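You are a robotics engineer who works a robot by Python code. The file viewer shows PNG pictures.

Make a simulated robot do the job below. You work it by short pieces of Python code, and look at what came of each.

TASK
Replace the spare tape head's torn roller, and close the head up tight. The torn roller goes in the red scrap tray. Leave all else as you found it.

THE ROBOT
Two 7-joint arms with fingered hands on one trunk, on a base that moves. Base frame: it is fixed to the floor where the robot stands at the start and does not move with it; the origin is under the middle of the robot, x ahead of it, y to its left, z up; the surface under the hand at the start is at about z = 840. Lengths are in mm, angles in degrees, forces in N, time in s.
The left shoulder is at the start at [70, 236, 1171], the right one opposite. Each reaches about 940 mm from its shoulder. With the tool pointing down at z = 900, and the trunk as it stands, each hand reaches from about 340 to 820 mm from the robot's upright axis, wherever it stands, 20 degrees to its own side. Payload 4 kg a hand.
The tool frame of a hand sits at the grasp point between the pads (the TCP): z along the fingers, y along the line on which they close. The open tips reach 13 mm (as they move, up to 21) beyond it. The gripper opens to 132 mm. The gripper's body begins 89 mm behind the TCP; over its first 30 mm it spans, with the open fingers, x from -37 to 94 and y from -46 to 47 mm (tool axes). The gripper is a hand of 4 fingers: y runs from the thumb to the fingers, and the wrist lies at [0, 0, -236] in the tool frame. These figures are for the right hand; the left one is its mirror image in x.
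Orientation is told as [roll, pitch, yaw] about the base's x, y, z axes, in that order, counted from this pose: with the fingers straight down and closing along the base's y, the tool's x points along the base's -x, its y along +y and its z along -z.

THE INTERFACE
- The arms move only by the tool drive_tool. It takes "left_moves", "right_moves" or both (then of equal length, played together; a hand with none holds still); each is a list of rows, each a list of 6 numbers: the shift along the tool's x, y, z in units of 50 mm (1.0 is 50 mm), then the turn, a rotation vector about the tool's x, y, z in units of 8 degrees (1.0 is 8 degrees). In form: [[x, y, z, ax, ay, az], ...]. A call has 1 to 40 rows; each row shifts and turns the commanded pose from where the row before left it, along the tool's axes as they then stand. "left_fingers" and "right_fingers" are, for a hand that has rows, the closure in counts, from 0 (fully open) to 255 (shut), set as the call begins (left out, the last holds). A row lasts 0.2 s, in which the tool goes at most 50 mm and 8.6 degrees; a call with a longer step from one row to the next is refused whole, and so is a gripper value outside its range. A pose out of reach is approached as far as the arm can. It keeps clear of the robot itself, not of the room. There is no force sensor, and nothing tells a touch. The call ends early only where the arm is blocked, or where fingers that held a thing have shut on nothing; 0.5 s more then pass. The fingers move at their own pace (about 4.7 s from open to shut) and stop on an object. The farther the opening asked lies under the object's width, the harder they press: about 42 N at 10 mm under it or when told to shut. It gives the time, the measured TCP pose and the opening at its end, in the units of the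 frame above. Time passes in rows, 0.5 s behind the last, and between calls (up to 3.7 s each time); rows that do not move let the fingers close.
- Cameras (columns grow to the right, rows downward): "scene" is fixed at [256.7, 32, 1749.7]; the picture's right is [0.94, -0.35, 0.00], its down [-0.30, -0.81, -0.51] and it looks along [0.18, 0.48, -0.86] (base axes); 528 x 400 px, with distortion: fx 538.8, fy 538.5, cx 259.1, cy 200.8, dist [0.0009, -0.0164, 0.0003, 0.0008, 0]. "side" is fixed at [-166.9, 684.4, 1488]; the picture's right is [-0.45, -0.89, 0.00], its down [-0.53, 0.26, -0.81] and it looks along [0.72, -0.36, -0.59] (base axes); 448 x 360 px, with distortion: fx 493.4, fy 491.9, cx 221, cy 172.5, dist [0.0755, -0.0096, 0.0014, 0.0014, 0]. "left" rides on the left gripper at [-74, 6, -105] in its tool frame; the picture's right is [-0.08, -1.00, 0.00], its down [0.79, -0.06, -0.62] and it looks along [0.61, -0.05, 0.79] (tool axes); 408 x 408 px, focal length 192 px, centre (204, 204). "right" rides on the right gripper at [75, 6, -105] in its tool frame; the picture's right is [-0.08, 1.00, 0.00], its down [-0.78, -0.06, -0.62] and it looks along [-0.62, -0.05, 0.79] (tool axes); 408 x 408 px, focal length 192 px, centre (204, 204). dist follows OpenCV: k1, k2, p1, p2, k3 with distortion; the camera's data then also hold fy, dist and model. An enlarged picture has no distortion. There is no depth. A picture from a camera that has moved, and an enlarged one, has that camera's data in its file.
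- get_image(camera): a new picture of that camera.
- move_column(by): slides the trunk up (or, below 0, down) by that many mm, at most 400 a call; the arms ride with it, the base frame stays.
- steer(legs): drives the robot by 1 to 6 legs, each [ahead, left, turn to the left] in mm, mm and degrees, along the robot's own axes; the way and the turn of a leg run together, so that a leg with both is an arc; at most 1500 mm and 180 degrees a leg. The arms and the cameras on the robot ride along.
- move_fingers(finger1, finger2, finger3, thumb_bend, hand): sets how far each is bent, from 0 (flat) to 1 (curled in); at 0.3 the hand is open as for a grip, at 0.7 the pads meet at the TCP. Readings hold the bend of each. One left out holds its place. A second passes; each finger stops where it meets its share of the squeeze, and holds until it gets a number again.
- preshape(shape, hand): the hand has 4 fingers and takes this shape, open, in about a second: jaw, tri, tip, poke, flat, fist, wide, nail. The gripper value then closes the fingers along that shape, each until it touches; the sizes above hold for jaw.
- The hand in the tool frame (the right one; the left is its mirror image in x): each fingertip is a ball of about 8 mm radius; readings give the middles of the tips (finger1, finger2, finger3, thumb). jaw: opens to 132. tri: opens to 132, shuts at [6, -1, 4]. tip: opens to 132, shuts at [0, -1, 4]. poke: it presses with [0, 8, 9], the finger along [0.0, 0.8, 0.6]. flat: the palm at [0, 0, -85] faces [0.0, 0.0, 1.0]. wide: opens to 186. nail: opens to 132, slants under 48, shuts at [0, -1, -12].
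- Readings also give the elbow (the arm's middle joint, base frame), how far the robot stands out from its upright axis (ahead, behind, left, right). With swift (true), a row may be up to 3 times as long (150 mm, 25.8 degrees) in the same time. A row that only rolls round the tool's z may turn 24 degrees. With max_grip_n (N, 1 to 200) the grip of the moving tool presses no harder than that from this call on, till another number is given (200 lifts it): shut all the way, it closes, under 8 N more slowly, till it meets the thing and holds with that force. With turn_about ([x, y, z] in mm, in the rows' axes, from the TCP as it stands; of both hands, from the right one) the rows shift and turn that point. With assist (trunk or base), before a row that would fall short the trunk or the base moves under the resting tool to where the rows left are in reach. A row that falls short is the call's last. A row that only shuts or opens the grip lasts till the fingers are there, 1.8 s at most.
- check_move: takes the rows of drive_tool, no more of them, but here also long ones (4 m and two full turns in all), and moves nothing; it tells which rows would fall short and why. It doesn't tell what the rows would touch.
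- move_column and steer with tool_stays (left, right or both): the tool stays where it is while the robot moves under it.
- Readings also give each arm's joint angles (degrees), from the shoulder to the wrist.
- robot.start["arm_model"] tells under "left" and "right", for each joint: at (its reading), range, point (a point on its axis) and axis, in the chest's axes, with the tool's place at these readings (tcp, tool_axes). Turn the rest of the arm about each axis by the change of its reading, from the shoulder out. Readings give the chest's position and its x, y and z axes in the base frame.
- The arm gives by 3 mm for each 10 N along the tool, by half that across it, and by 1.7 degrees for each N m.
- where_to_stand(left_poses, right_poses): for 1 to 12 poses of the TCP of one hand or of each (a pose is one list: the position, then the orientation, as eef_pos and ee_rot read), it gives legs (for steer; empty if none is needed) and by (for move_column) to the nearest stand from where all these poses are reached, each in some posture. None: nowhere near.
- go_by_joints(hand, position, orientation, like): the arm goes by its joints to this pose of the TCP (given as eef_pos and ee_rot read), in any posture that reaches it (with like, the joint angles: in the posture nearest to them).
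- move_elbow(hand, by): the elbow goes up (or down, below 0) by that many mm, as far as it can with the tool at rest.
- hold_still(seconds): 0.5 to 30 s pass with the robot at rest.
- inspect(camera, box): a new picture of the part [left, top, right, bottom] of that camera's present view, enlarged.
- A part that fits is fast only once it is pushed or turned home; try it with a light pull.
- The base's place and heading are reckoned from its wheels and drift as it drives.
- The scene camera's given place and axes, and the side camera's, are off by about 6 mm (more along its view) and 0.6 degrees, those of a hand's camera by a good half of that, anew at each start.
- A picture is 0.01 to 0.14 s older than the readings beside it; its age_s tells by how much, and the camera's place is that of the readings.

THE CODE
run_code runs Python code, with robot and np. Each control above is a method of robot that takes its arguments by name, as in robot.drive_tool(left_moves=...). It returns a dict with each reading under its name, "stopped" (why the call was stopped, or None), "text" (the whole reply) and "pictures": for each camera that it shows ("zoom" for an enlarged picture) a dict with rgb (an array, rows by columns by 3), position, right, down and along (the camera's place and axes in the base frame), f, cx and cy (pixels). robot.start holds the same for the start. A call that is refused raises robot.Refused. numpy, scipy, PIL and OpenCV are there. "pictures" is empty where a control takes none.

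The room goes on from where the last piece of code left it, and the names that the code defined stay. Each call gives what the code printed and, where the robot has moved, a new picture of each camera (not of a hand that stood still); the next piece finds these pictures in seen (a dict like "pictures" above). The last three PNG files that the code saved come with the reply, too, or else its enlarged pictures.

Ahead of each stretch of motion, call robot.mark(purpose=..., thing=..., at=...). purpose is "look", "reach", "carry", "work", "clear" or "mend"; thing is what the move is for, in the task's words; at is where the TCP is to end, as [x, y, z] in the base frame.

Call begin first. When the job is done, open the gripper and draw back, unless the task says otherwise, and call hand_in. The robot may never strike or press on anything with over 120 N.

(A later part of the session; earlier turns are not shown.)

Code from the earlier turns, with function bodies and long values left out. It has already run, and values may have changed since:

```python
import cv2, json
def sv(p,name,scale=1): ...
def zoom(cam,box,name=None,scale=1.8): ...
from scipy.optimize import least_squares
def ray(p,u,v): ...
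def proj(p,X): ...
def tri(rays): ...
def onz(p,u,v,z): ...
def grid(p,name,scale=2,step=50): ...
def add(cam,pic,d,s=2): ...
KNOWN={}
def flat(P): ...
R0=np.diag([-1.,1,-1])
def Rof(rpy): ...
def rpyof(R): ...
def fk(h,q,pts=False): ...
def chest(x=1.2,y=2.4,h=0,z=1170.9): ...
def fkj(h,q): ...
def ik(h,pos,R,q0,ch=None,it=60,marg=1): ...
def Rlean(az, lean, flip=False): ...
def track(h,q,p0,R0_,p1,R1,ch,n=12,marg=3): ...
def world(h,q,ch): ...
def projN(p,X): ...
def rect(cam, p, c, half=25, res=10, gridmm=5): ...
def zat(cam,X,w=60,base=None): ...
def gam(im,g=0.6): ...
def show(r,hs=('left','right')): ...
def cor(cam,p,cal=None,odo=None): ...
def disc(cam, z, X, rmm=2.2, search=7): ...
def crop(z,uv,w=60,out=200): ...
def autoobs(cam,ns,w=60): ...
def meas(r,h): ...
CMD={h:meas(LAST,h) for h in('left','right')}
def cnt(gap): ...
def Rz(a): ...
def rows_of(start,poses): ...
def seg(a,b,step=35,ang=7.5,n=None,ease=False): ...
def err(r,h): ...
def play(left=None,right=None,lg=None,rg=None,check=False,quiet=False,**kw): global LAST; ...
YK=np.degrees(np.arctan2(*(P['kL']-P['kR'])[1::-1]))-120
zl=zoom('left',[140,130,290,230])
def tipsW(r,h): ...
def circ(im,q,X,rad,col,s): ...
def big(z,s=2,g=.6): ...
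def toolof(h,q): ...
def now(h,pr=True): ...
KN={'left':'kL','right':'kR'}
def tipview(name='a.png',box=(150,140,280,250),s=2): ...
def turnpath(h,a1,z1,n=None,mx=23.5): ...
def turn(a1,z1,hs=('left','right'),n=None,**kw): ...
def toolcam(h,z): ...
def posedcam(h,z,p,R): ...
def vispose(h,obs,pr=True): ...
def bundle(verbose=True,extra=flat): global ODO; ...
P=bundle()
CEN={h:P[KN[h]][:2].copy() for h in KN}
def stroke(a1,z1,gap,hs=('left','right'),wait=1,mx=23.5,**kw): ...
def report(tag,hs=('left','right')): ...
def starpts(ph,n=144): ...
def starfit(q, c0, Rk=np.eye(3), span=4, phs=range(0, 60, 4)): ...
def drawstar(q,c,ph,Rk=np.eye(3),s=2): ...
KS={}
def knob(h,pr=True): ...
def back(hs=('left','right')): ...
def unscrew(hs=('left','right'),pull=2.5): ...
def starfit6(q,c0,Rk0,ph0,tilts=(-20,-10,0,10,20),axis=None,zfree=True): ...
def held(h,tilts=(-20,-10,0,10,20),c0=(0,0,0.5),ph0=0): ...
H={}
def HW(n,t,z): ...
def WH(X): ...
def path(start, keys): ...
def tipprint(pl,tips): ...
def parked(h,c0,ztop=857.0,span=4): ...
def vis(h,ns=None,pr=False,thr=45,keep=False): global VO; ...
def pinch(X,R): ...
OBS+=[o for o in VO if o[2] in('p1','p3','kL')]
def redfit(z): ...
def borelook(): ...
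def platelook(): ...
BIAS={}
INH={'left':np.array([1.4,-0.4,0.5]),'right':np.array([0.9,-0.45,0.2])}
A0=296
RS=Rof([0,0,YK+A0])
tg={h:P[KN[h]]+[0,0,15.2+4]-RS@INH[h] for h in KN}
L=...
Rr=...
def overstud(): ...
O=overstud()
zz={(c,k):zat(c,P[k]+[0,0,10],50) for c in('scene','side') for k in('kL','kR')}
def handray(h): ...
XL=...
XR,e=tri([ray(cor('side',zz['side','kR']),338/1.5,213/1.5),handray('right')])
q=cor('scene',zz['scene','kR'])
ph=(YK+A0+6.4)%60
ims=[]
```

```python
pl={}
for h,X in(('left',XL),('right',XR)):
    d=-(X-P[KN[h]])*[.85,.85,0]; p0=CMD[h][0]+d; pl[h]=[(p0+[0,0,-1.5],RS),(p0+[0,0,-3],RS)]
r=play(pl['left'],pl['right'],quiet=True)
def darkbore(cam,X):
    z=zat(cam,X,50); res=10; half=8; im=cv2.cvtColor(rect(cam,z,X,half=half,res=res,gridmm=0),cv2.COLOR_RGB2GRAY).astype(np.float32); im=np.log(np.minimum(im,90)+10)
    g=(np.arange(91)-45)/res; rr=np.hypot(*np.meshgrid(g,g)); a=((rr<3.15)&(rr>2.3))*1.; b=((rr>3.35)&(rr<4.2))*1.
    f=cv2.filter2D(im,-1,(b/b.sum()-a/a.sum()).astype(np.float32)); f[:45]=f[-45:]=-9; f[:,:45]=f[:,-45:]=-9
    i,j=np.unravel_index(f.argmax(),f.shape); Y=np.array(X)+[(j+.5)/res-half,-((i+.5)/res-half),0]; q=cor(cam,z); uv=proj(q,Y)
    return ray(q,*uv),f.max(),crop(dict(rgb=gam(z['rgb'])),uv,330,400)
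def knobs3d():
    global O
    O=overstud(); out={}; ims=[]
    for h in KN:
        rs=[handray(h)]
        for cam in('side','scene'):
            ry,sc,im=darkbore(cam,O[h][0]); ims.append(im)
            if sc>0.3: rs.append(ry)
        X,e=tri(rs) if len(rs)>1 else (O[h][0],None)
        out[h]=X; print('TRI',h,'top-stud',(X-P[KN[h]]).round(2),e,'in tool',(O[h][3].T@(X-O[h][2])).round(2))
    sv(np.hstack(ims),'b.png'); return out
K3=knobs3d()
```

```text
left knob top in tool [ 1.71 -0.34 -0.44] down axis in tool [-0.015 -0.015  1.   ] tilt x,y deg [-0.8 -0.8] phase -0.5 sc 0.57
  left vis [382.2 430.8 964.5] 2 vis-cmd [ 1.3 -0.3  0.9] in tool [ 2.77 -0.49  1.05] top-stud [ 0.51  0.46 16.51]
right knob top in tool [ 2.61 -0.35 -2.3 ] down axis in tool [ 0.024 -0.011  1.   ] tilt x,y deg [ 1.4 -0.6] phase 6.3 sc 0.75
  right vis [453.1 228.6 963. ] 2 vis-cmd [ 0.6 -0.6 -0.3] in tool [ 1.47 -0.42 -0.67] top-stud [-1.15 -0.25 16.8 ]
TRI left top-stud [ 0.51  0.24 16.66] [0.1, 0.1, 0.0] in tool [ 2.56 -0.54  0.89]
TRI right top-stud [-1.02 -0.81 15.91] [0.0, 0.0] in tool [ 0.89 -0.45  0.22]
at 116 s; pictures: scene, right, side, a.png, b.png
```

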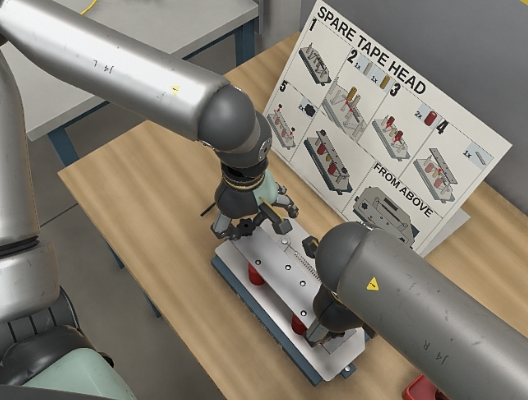

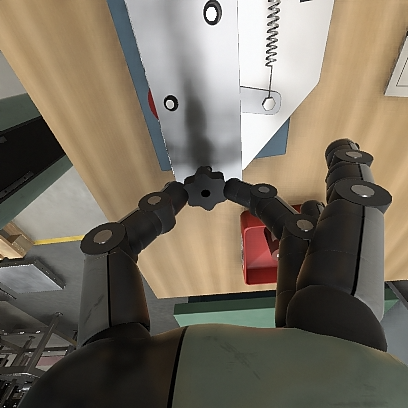

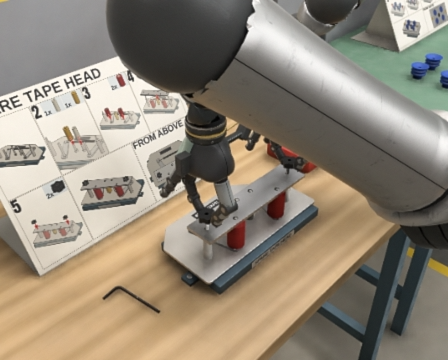

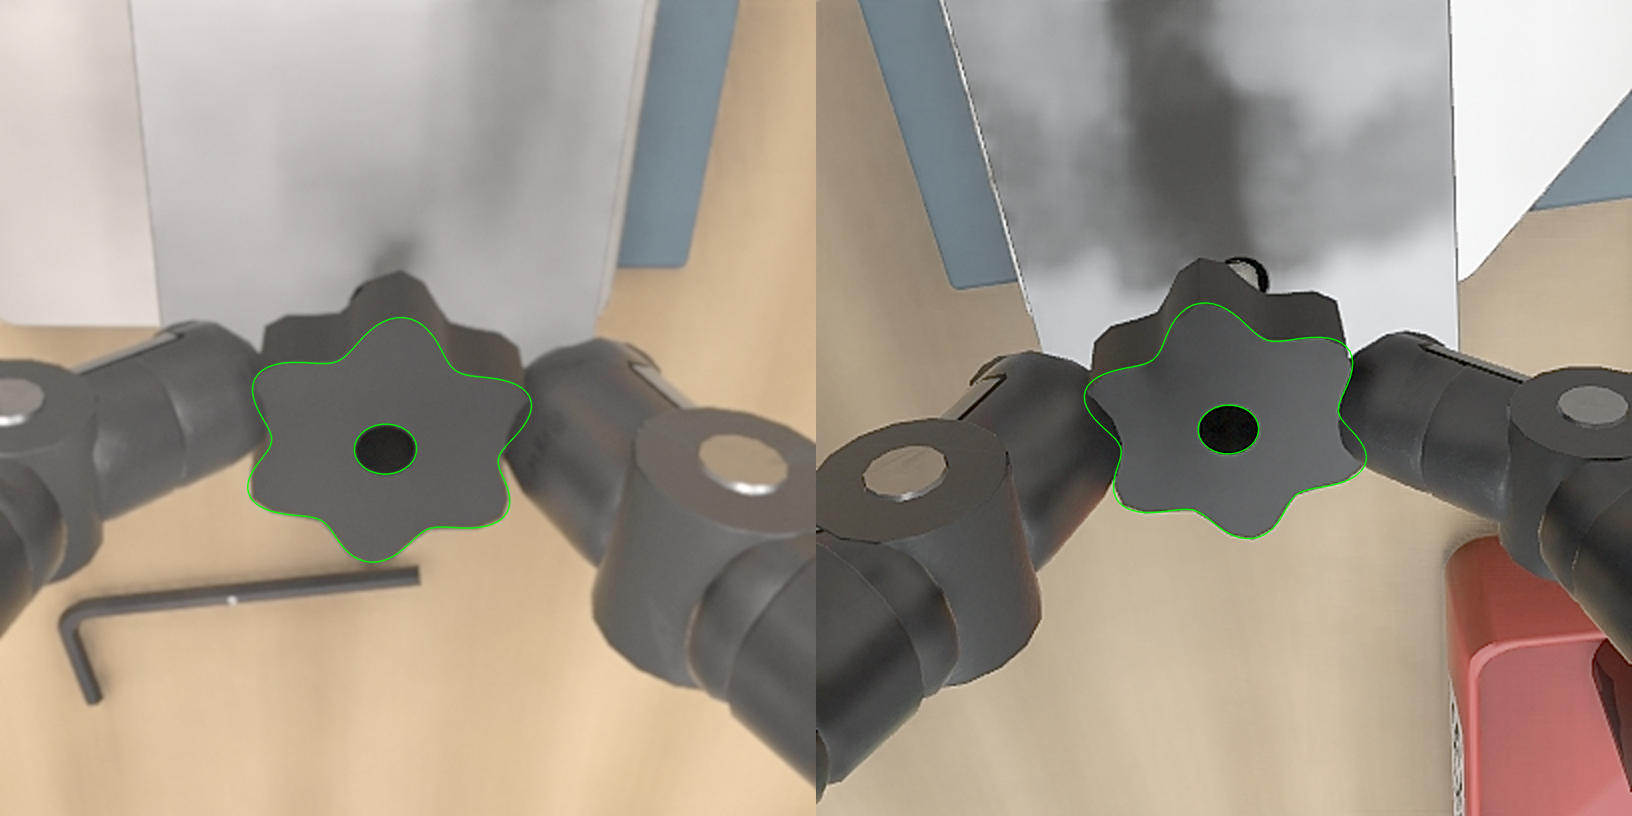

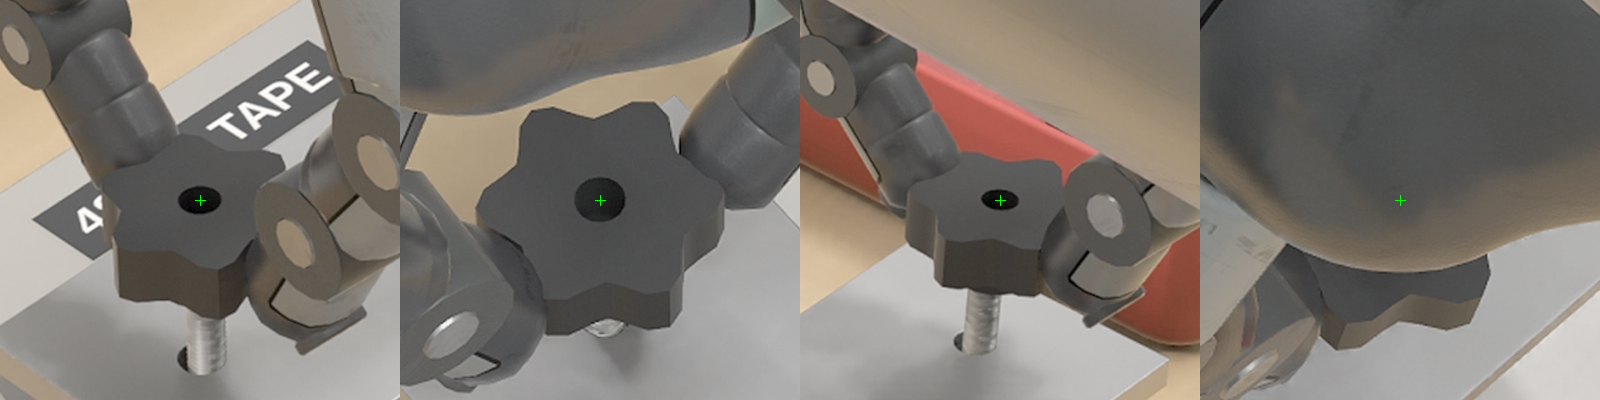

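```python
robot.mark(purpose='work',thing='star knobs of the tape head (set on the studs and screw down)',at=[381,431,952])
pL=CMD['left'][0]+[-0.3,-0.1,0]; pR=CMD['right'][0]+[0.45,0.45,0]
r=play([(pL+[0,0,-z],RS) for z in(1.5,3.5,6)],[(pR,RS)],quiet=True)
K3=knobs3d()
```

```text
left knob top in tool [ 1.59 -0.26 -0.67] down axis in tool [-0.052 -0.008  0.999] tilt x,y deg [-3.  -0.5] phase -0.7 sc 0.60
  left vis [380.8 430.9 958.3] 2 vis-cmd [ 0.1 -0.1  0.7] in tool [ 2.65 -0.41  0.81] top-stud [-0.82  0.47 10.54]
right knob top in tool [ 2.57 -0.31 -2.25] down axis in tool [ 0.025 -0.015  1.   ] tilt x,y deg [ 1.4 -0.9] phase 6.2 sc 0.75
  right vis [453.6 229.  963.1] 2 vis-cmd [ 0.7 -0.6 -0.2] in tool [ 1.43 -0.39 -0.62] top-stud [-0.55  0.13 16.81]
TRI left top-stud [-0.85  0.46 10.56] [0.0, 0.0, 0.0] in tool [ 2.66 -0.44  0.8 ]
TRI right top-stud [-0.42 -0.5  15.9 ] [0.0, 0.0] in tool [ 0.8  -0.43  0.29]
at 117 s; pictures: scene, left, side, a.png, b.png
```

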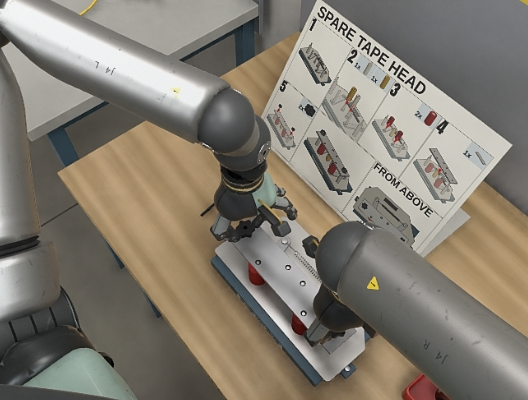

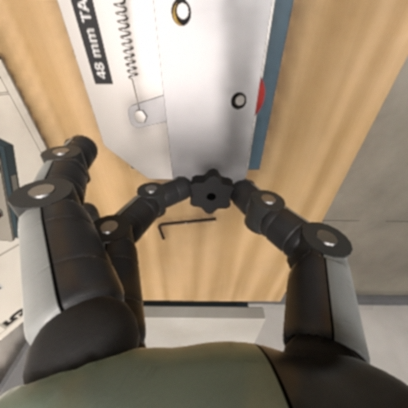

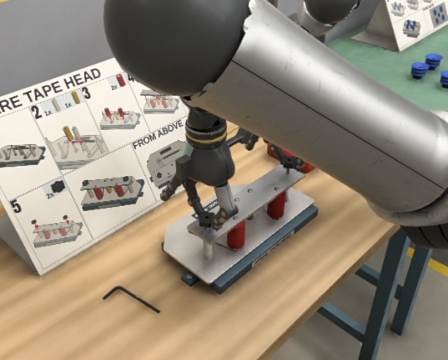

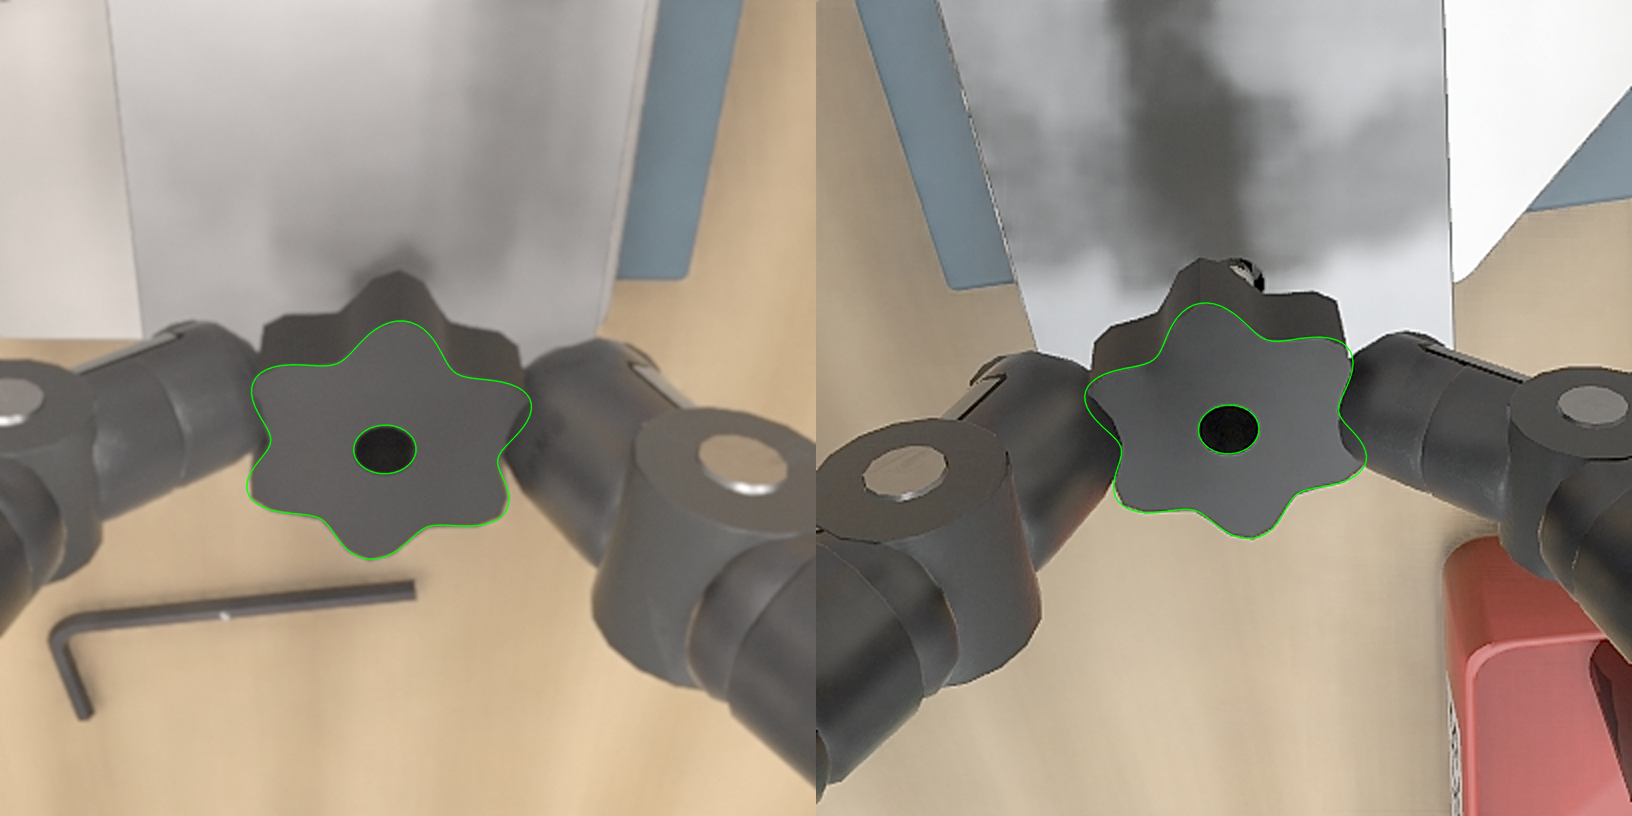

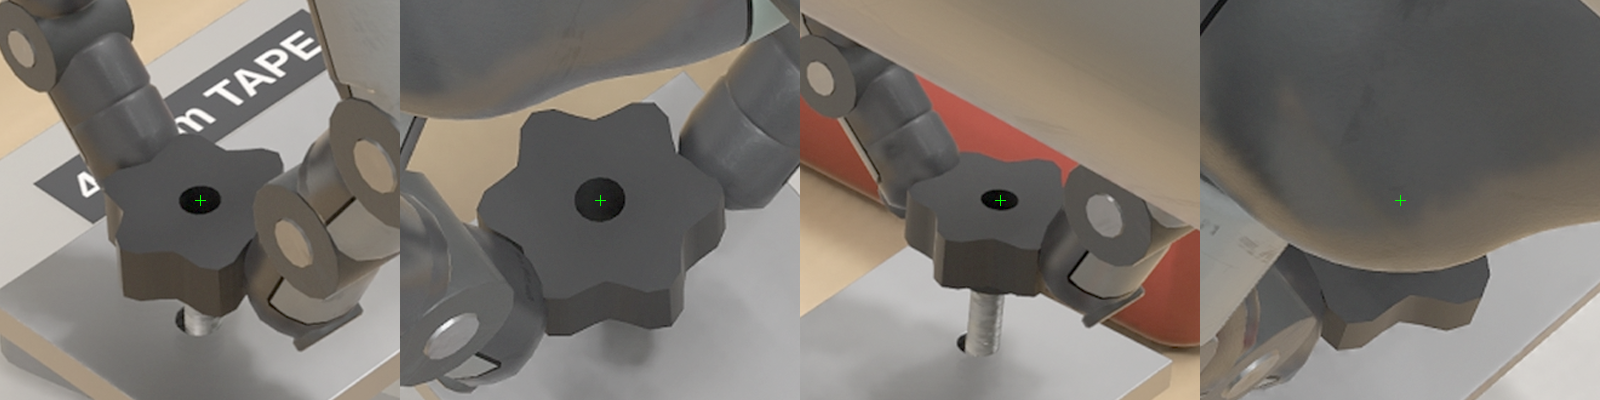

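```python
pL=CMD['left'][0]+[0.45,-0.5,0]; pR=CMD['right'][0]+[0.2,0.3,0]
r=play([(pL+[0,0,-z],RS) for z in(0.5,1.5,3,4.8,6.5,7.7)],[(pR+[0,0,-z],RS) for z in(1.5,3.5,6,9,11.5,13)],quiet=True)
K3=knobs3d()
```

```text
left knob top in tool [ 1.86 -0.34 -0.78] down axis in tool [-0.02  -0.002  1.   ] tilt x,y deg [-1.2 -0.1] phase -0.6 sc 0.55
  left vis [381.8 430.3 951.3] 2 vis-cmd [ 0.7 -0.3  1.4] in tool [ 2.93 -0.49  0.7 ] top-stud [0.02 0.04 3.75]
right knob top in tool [ 2.33 -0.14 -2.29] down axis in tool [ 0.026 -0.003  1.   ] tilt x,y deg [ 1.5 -0.2] phase 6.4 sc 0.64
  right vis [453.7 229.5 950.8] 2 vis-cmd [ 0.6 -0.4  0.5] in tool [ 1.19 -0.22 -0.66] top-stud [-0.2   0.44  4.56]
TRI left top-stud [-0.03 -0.05  3.74] [0.1, 0.1] in tool [ 2.86 -0.57  0.7 ]
TRI right top-stud [-0.06 -0.13  3.65] [0.1, 0.1] in tool [ 0.6  -0.24  0.25]
at 119 s; pictures: scene, right, left, side, a.png, b.png
```

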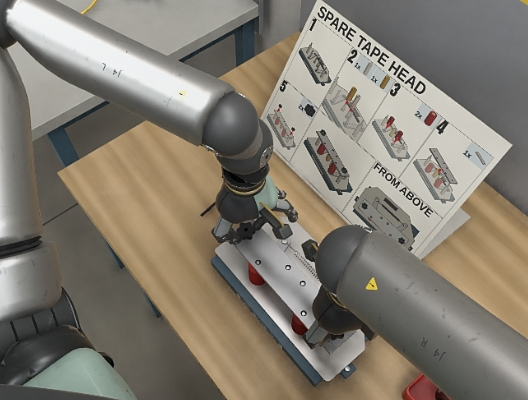

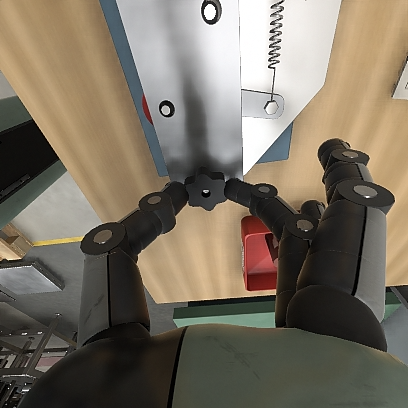

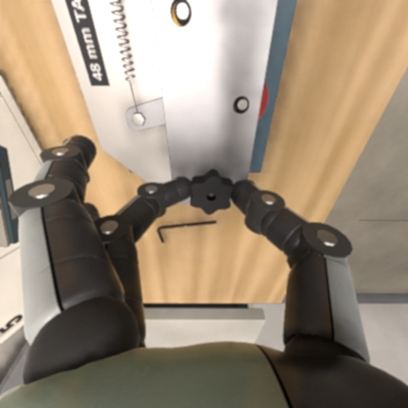

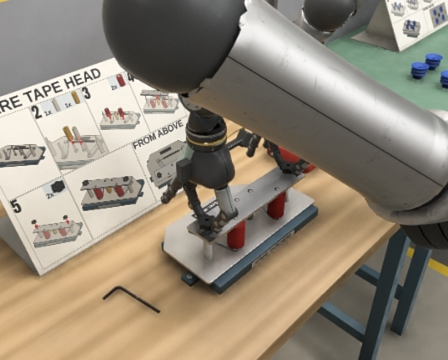

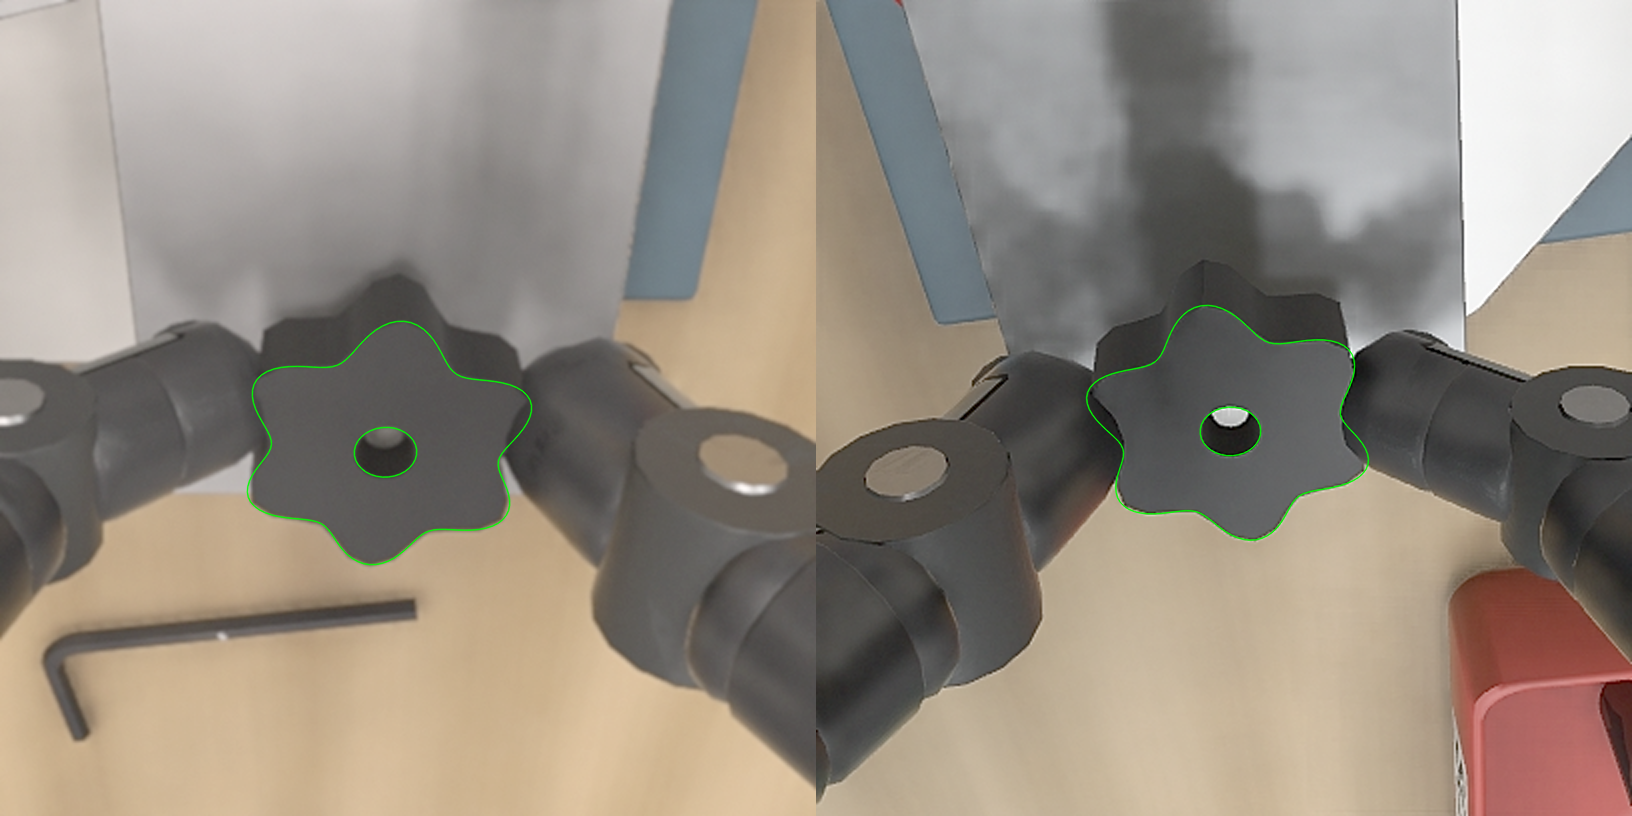

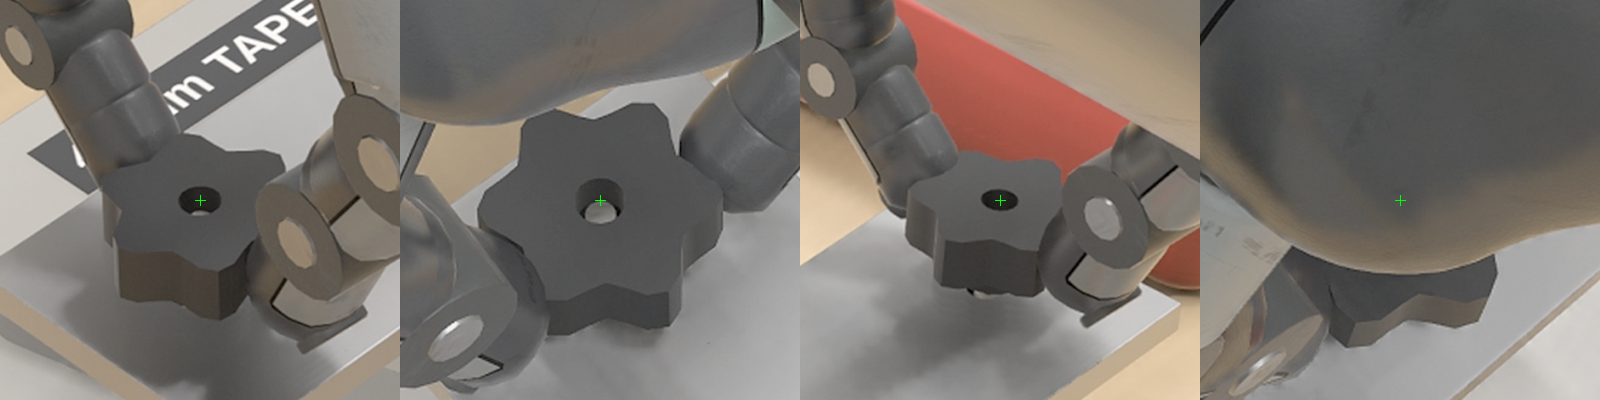

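```python
INH={'left':np.array([2.86,-0.57,0]),'right':np.array([0.6,-0.24,0])}
ANG={h:float(A0) for h in KN}; TURN={h:4*360. for h in KN}
CC={h:(CMD[h][0]+CMD[h][1]@INH[h])[:2] for h in KN}; print({h:CC[h]-CEN[h] for h in KN})
def screwpath(h,a1,dz,n,inh,cc=None):
    a0=ANG[h]; p0,R_=CMD[h]; c0=p0+R_@inh; c1=np.r_[c0[:2] if cc is None else cc,c0[2]+dz]; out=[]
    w=np.ones(n); 
    if n>5: w[0]=w[-1]=0.5
    for s in np.cumsum(w)/w.sum():
        R=Rof([0,0,YK+a0+(a1-a0)*s]); out.append((c0+(c1-c0)*s-R@inh,R))
    return out
def screw(a1,dz,hs=('left','right'),mx=22,**kw):
    n=int(np.ceil(max(abs(a1[h]-ANG[h]) for h in hs)/mx))+1
    pl={h:screwpath(h,a1[h],dz[h],n,INH[h]) for h in hs}
    r=play(pl.get('left'),pl.get('right'),quiet=True,**kw)
    if not kw.get('check'):
        for h in hs: TURN[h]+=a1[h]-ANG[h]; ANG[h]=a1[h]
    return r
a1={'left':-14.,'right':-14.}; dz={'left':-1.0,'right':-1.5}
screw(a1,dz,check=True)
r=screw(a1,dz)
for h in KN: knob(h)
sv(np.hstack([KS[h]['im'] for h in KN]),'a.png'); show(r)
```

```text
{'left': array([-0.71584718,  0.20615378]), 'right': array([-0.65344586,  0.29227317])}
every row is in reach
left fingertips at the last pose, as now bent (base frame): [[435.0, 493.0, 946.0], [391.0, 450.0, 944.0], [397.0, 521.0, 949.0], [373.0, 412.0, 946.0]]
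right fingertips at the last pose, as now bent (base frame): [[464.0, 311.0, 945.0], [461.0, 248.0, 945.0], [506.0, 292.0, 946.0], [445.0, 211.0, 947.0]]
  left t 122.6 turns 3.14 knob rise 2.79 phase vs hand 1.9 in tool [ 3.9 -0.5 -0.1] vis-cmd [ 1.6 -0.7  0.4] 2 sc 0.52 yawerr -0.32 gap 26.5 j7 -151.0
  right t 122.6 turns 3.14 knob rise 3.21 phase vs hand 9.6 in tool [ 0.9 -0.3 -0.4] vis-cmd [ 1.  -0.3  0.6] 2 sc 0.56 yawerr -0.22 gap 25.8 j7 147.6
t 122.6 stopped None base [85.7, 36.1, 19.5] chest [87.3, 38.1, 1170.7]
left [384.7, 432.6, 948.7] [0.5, 0.0, -24.6] gap 26.5 q [-30.2, 137.0, 31.7, 130.8, -56.8, 23.1, -151.0] 
   tips [[-22.9, 78.2, 2.7], [0.3, 19.3, 3.8], [22.9, 86.7, 0.4], [-0.6, -20.7, 2.1]] [0.27, 0.64, 0.16, 0.62]
right [453.6, 228.6, 949.5] [-0.3, -0.1, -24.5] gap 25.8 q [117.5, 2.9, -102.1, 105.7, -72.1, 23.6, 147.6] 
   tips [[23.2, 78.4, 3.5], [0.2, 19.2, 5.5], [-23.0, 78.4, 3.5], [0.2, -20.9, 2.6]] [0.26, 0.64, 0.26, 0.62]
at 123 s; pictures: scene, right, left, side, a.png
```

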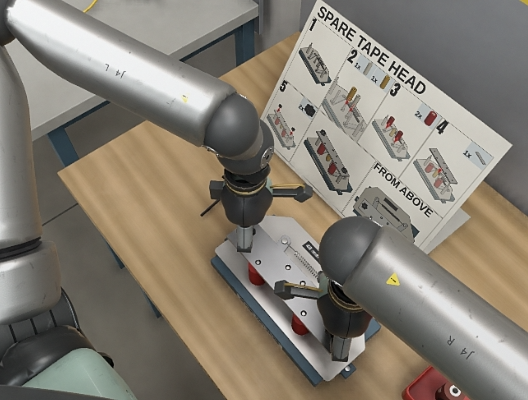

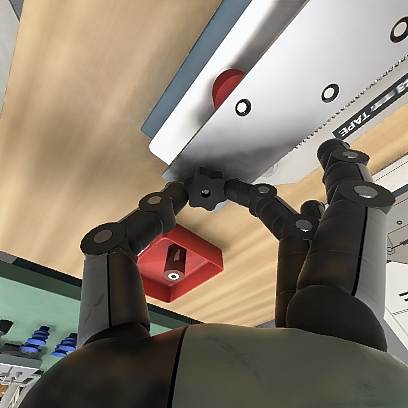

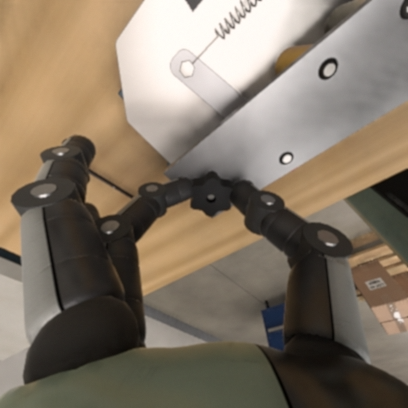

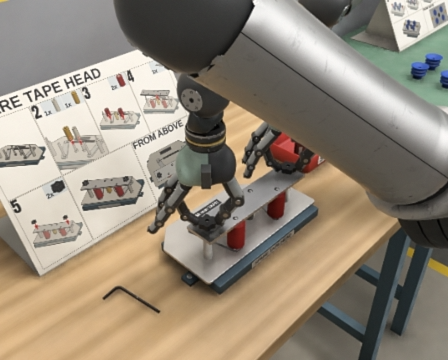

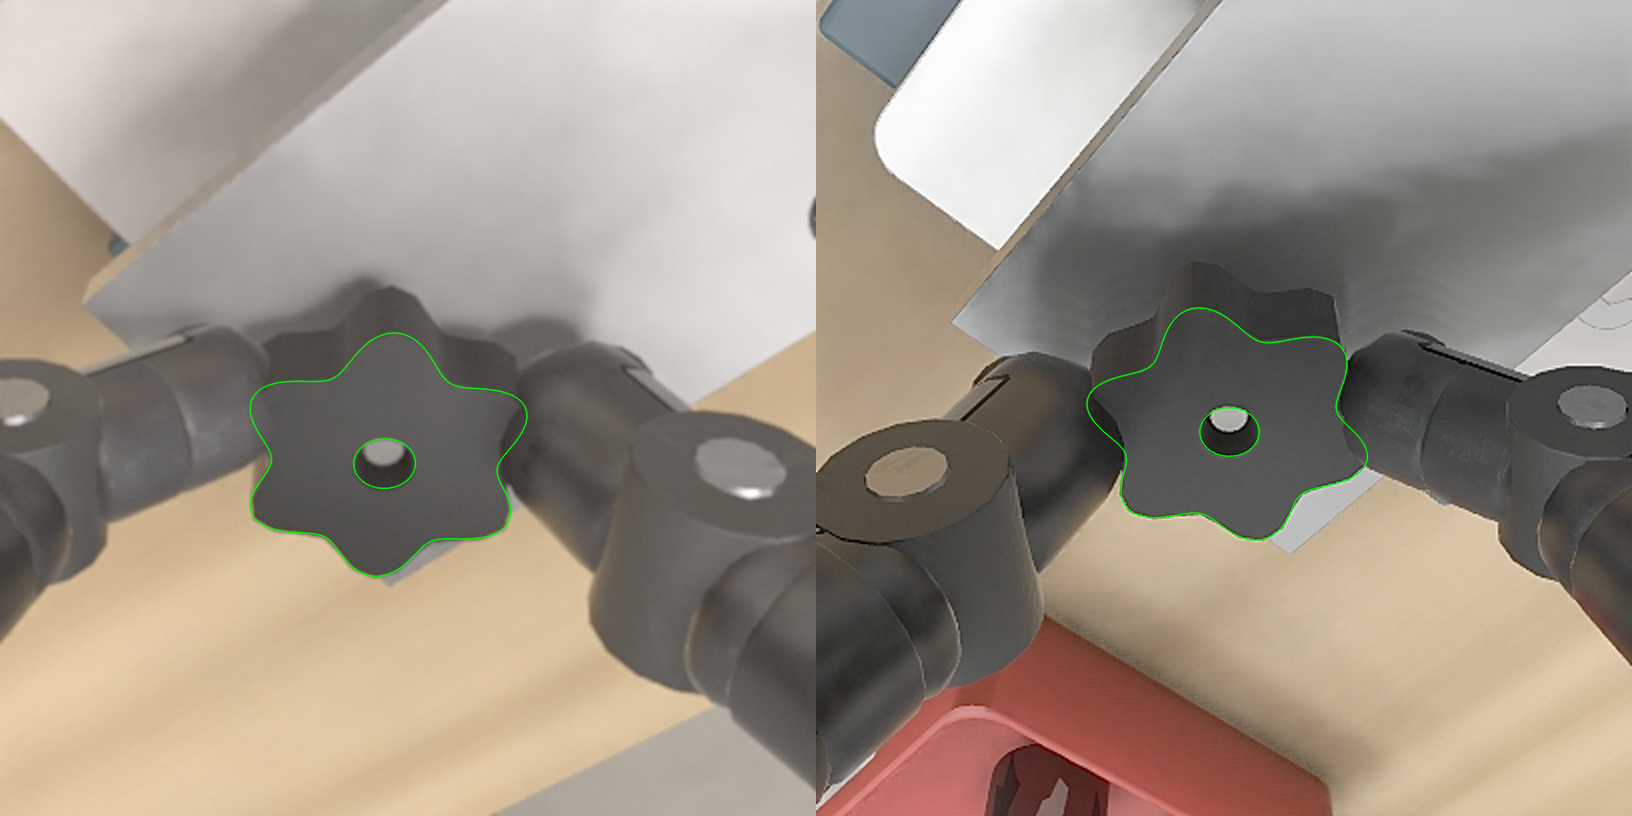

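```python
OFF={'left':np.array([0.7,-0.2,0.4]),'right':np.array([0.7,-0.3,0.0])}
def rewind(hs=('left','right'),amax=302):
    a={}
    for h in hs:
        x=(ANG[h]+KS[h]['rel'])%60; a[h]=x+60*np.floor((amax-x)/60)
    n=int(np.ceil(max(abs(a[h]-ANG[h]) for h in hs)/23))+1; pl={}
    for h in hs:
        tgt=np.r_[CEN[h],946.6+max(TURN[h],0)/360+0.7]-OFF[h]; w=np.ones(n); w[0]=w[-1]=.5; ss=np.cumsum(w)/w.sum(); p0=CMD[h][0]
        pl[h]=[CMD[h]]+[(p0+(tgt-p0)*min(1,(i+1)/3),Rof([0,0,YK+ANG[h]+(a[h]-ANG[h])*s])) for i,s in enumerate(ss)]
    r=play(pl.get('left'),pl.get('right'),lg=41 if 'left' in hs else None,rg=41 if 'right' in hs else None,quiet=True)
    for h in hs: ANG[h]=a[h]
    print('rewound'); [knob(h) for h in hs]; return r
def grip(hs=('left','right'),N=25,gap=14,rows=5):
    pl={}
    for h in hs:
        d=KS[h]['tool']-[0,-0.3,0]; d[2]=0; pl[h]=[(CMD[h][0]+CMD[h][1]@d*0.7,CMD[h][1])]*rows
    r=play(pl.get('left'),pl.get('right'),lg=gap if 'left' in hs else None,rg=gap if 'right' in hs else None,quiet=True,max_grip_n=N)
    print('gripped')
    for h in hs: knob(h); INH[h]=KS[h]['tool']*[1,1,0]
    return r
def cycle():
    if rewind()['stopped']: return False
    if max(np.hypot(*KS[h]['tool'][:2]) for h in KN)>3.5: return False
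    if grip()['stopped']: return False
    r=screw({h:ANG[h]-300 for h in KN},{h:-0.9 for h in KN}); print('turned'); [knob(h) for h in KN]
    return not r['stopped'] and all(abs(KS[h]['rel'])<15 and abs(KS[h]['z']-946.6-TURN[h]/360)<0.8 for h in KN)
for k in range(3):
    if not cycle(): print('check'); break
sv(np.hstack([KS[h]['im'] for h in KN]),'a.png'); print(ANG,TURN)
```

```text
rewound
  left t 127.1 turns 3.14 knob rise 3.06 phase vs hand -0.4 in tool [ 0.5 -0.1  0.9] vis-cmd [ 0.9 -0.6  0.5] 2 sc 0.59 yawerr 0.1 gap 40.6 j7 149.2
  right t 127.1 turns 3.14 knob rise 3.35 phase vs hand -0.3 in tool [-0.3  0.2  1. ] vis-cmd [ 0.3 -0.1  0.5] 2 sc 0.67 yawerr 0.29 gap 41.8 j7 -146.4
gripped
  left t 129.1 turns 3.14 knob rise 2.79 phase vs hand -0.1 in tool [ 1.3 -0.1 -0.1] vis-cmd [ 1.  -1.8 -0.7] 2 sc 0.56 yawerr -0.3 gap 26.7 j7 149.0
  right t 129.1 turns 3.14 knob rise 3.20 phase vs hand 0.0 in tool [-0.8 -0.4  0.1] vis-cmd [ 0.5  0.7 -0.5] 2 sc 0.66 yawerr 0.39 gap 27.6 j7 -146.1
turned
  left t 132.5 turns 2.31 knob rise 2.06 phase vs hand 1.2 in tool [ 3.2 -1.   0.3] vis-cmd [ 3.  -1.7 -0.2] 2 sc 0.52 yawerr -0.3 gap 25.0 j7 -149.5
  right t 132.5 turns 2.31 knob rise 2.52 phase vs hand 8.7 in tool [ 0.1 -0.3  0.1] vis-cmd [ 1.3  0.3 -0.3] 2 sc 0.55 yawerr -0.21 gap 27.6 j7 138.5
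rewound
  left t 137.2 turns 2.31 knob rise 2.05 phase vs hand -0.5 in tool [0.3 0.  0.7] vis-cmd [ 0.8 -0.5  0.1] 2 sc 0.59 yawerr 0.24 gap 44.0 j7 150.4
  right t 137.2 turns 2.31 knob rise 2.44 phase vs hand -0.3 in tool [-0.   0.7 -0.8] vis-cmd [ 0.1  0.1 -1.3] 2 sc 0.62 yawerr 0.56 gap 42.0 j7 -96.1
gripped
  left t 139.3 turns 2.31 knob rise 2.30 phase vs hand -0.1 in tool [ 1.5 -0.4 -0. ] vis-cmd [ 1.1 -1.9 -0.3] 2 sc 0.55 yawerr -0.06 gap 27.6 j7 150.3
  right t 139.3 turns 2.31 knob rise 2.74 phase vs hand -0.4 in tool [ 0.4 -0.5 -1.1] vis-cmd [ 0.4 -0.6 -1.4] 2 sc 0.54 yawerr 0.16 gap 24.2 j7 -95.9
turned
  left t 142.9 turns 1.47 knob rise 1.27 phase vs hand 0.8 in tool [ 2.6 -0.7  0.3] vis-cmd [ 2.2 -2.1 -0.1] 2 sc 0.49 yawerr -0.36 gap 26.2 j7 -148.6
  right t 142.9 turns 1.47 knob rise 2.04 phase vs hand 8.8 in tool [ 1.1 -1.  -1.1] vis-cmd [ 1.1 -0.7 -1.2] 2 sc 0.58 yawerr 12.16 gap 24.2 j7 173.6
rewound
  left t 147.6 turns 1.47 knob rise 1.41 phase vs hand 0.0 in tool [ 0.2 -0.2  0.9] vis-cmd [ 0.9 -0.4  0.5] 2 sc 0.58 yawerr 0.13 gap 41.0 j7 151.0
  right t 147.6 turns 1.47 knob rise 1.69 phase vs hand -0.4 in tool [-0.2 -1.5 -0.6] vis-cmd [ 2.1 -0.5 -1.1] 2 sc 0.65 yawerr 12.77 gap 42.1 j7 -118.2
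gripped
  left t 149.7 turns 1.47 knob rise 1.36 phase vs hand 0.2 in tool [ 1.4 -0.1 -0.9] vis-cmd [ 1.1 -1.7 -1.3] 2 sc 0.55 yawerr -0.17 gap 26.6 j7 151.1
  right t 149.7 turns 1.47 knob rise 1.89 phase vs hand -0.4 in tool [-1.5 -0.7 -1.5] vis-cmd [ 2.5  0.7 -1.8] 2 sc 0.61 yawerr 12.57 gap 26.4 j7 -117.7
turned
  left t 153.2 turns 0.64 knob rise 0.41 phase vs hand 0.9 in tool [ 2.7 -0.8 -0.6] vis-cmd [ 2.4 -1.6 -1. ] 2 sc 0.50 yawerr -0.17 gap 25.6 j7 -147.6
  right t 153.2 turns 0.64 knob rise 0.88 phase vs hand 1.5 in tool [-2.2 -0.9 -1.4] vis-cmd [ 2.   0.9 -1.8] 2 sc 0.60 yawerr 12.47 gap 26.2 j7 167.5
{'left': np.float64(-10.14698724335102), 'right': np.float64(-46.88850320799534)} {'left': np.float64(230.0), 'right': np.float64(230.0)}
at 153 s; pictures: scene, right, left, side, a.png
```

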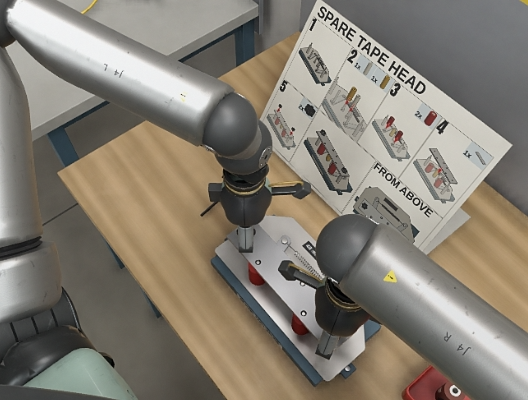

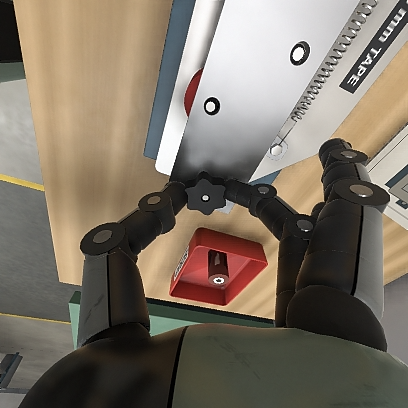

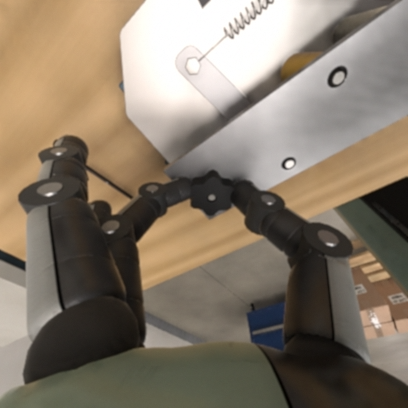

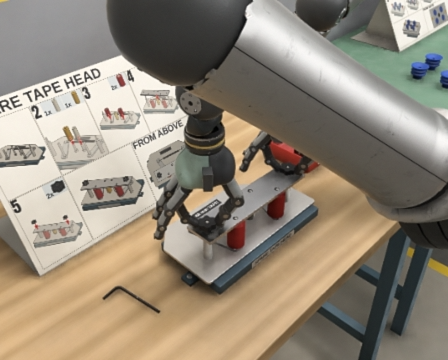

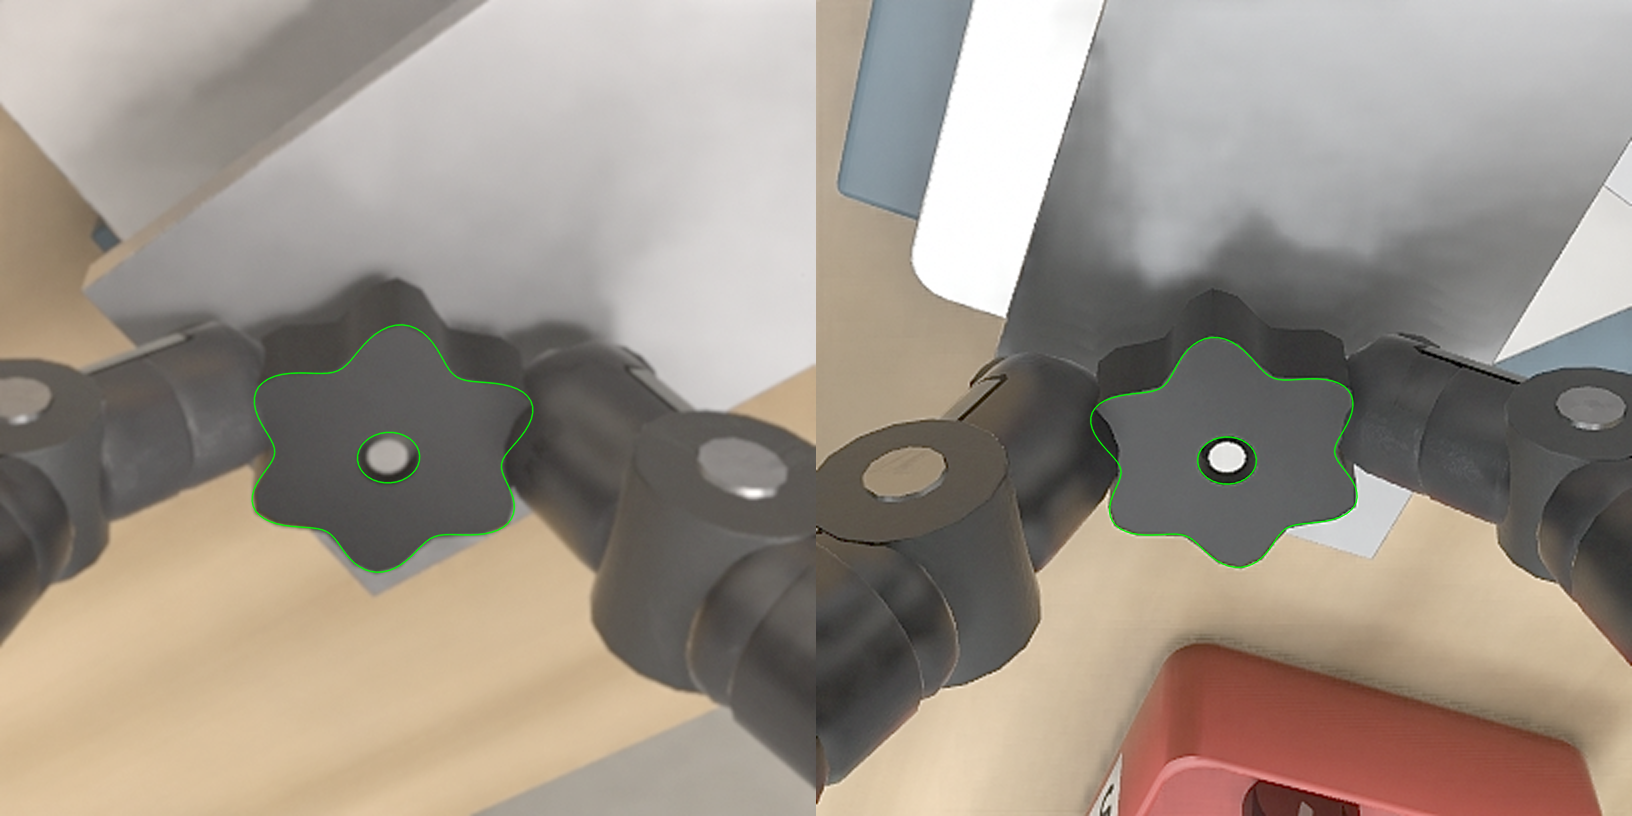

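```python
ANG['right']+=12.6; CMD['right']=(CMD['right'][0]+[1.4,0,-1.2],Rof([0,0,YK+ANG['right']])); TURN={'left':235.,'right':264.}
OFF['left']=np.array([0.9,-0.6,0.0])
r=rewind(); r=grip(N=200,gap=10,rows=6)
r=screw({'left':ANG['left']-200,'right':ANG['right']-225},{'left':-0.5,'right':-0.55}); print('turned'); _=[knob(h) for h in KN]
print(ANG,{h:round(KS[h]['ph'],1) for h in KN})
sv(np.hstack([KS[h]['im'] for h in KN]),'a.png')
```

```text
rewound
  left t 157.7 turns 0.65 knob rise 0.47 phase vs hand 0.1 in tool [ 0.3  0.6 -0.2] vis-cmd [ 0.3 -1.1 -1. ] 2 sc 0.58 yawerr 0.03 gap 40.0 j7 152.0
  right t 157.7 turns 0.73 knob rise 1.01 phase vs hand -0.2 in tool [-0.9 -0.3  1.4] vis-cmd [1.1 0.5 0.9] 2 sc 0.66 yawerr 0.0 gap 40.7 j7 -119.2
gripped
  left t 159.8 turns 0.65 knob rise 0.09 phase vs hand 0.2 in tool [-2.   0.  -0.9] vis-cmd [-0.1  0.9 -2.2] 1 sc 0.53 yawerr -0.27 gap 24.5 j7 151.8
  right t 159.8 turns 0.73 knob rise 0.78 phase vs hand 0.1 in tool [-2.1  0.8 -0.5] vis-cmd [ 0.5  2.6 -1.2] 2 sc 0.60 yawerr -0.2 gap 24.6 j7 -118.7
turned
  left t 162.9 turns 0.10 knob rise 0.19 phase vs hand 1.2 in tool [-5.4 -0.5 -1.1] vis-cmd [-1.3 -2.4 -1.8] 1 sc 0.51 yawerr -0.37 gap 23.2 j7 -46.4
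  right t 162.9 turns 0.11 knob rise 0.27 phase vs hand 2.3 in tool [-4.5  0.8 -0.8] vis-cmd [-1.5  1.4 -1.4] 2 sc 0.53 yawerr -0.19 gap 23.9 j7 92.3
{'left': np.float64(90.74452292862566), 'right': np.float64(42.1733630959838)} {'left': np.float64(21.4), 'right': np.float64(33.9)}
at 163 s; pictures: scene, right, left, side, a.png
```

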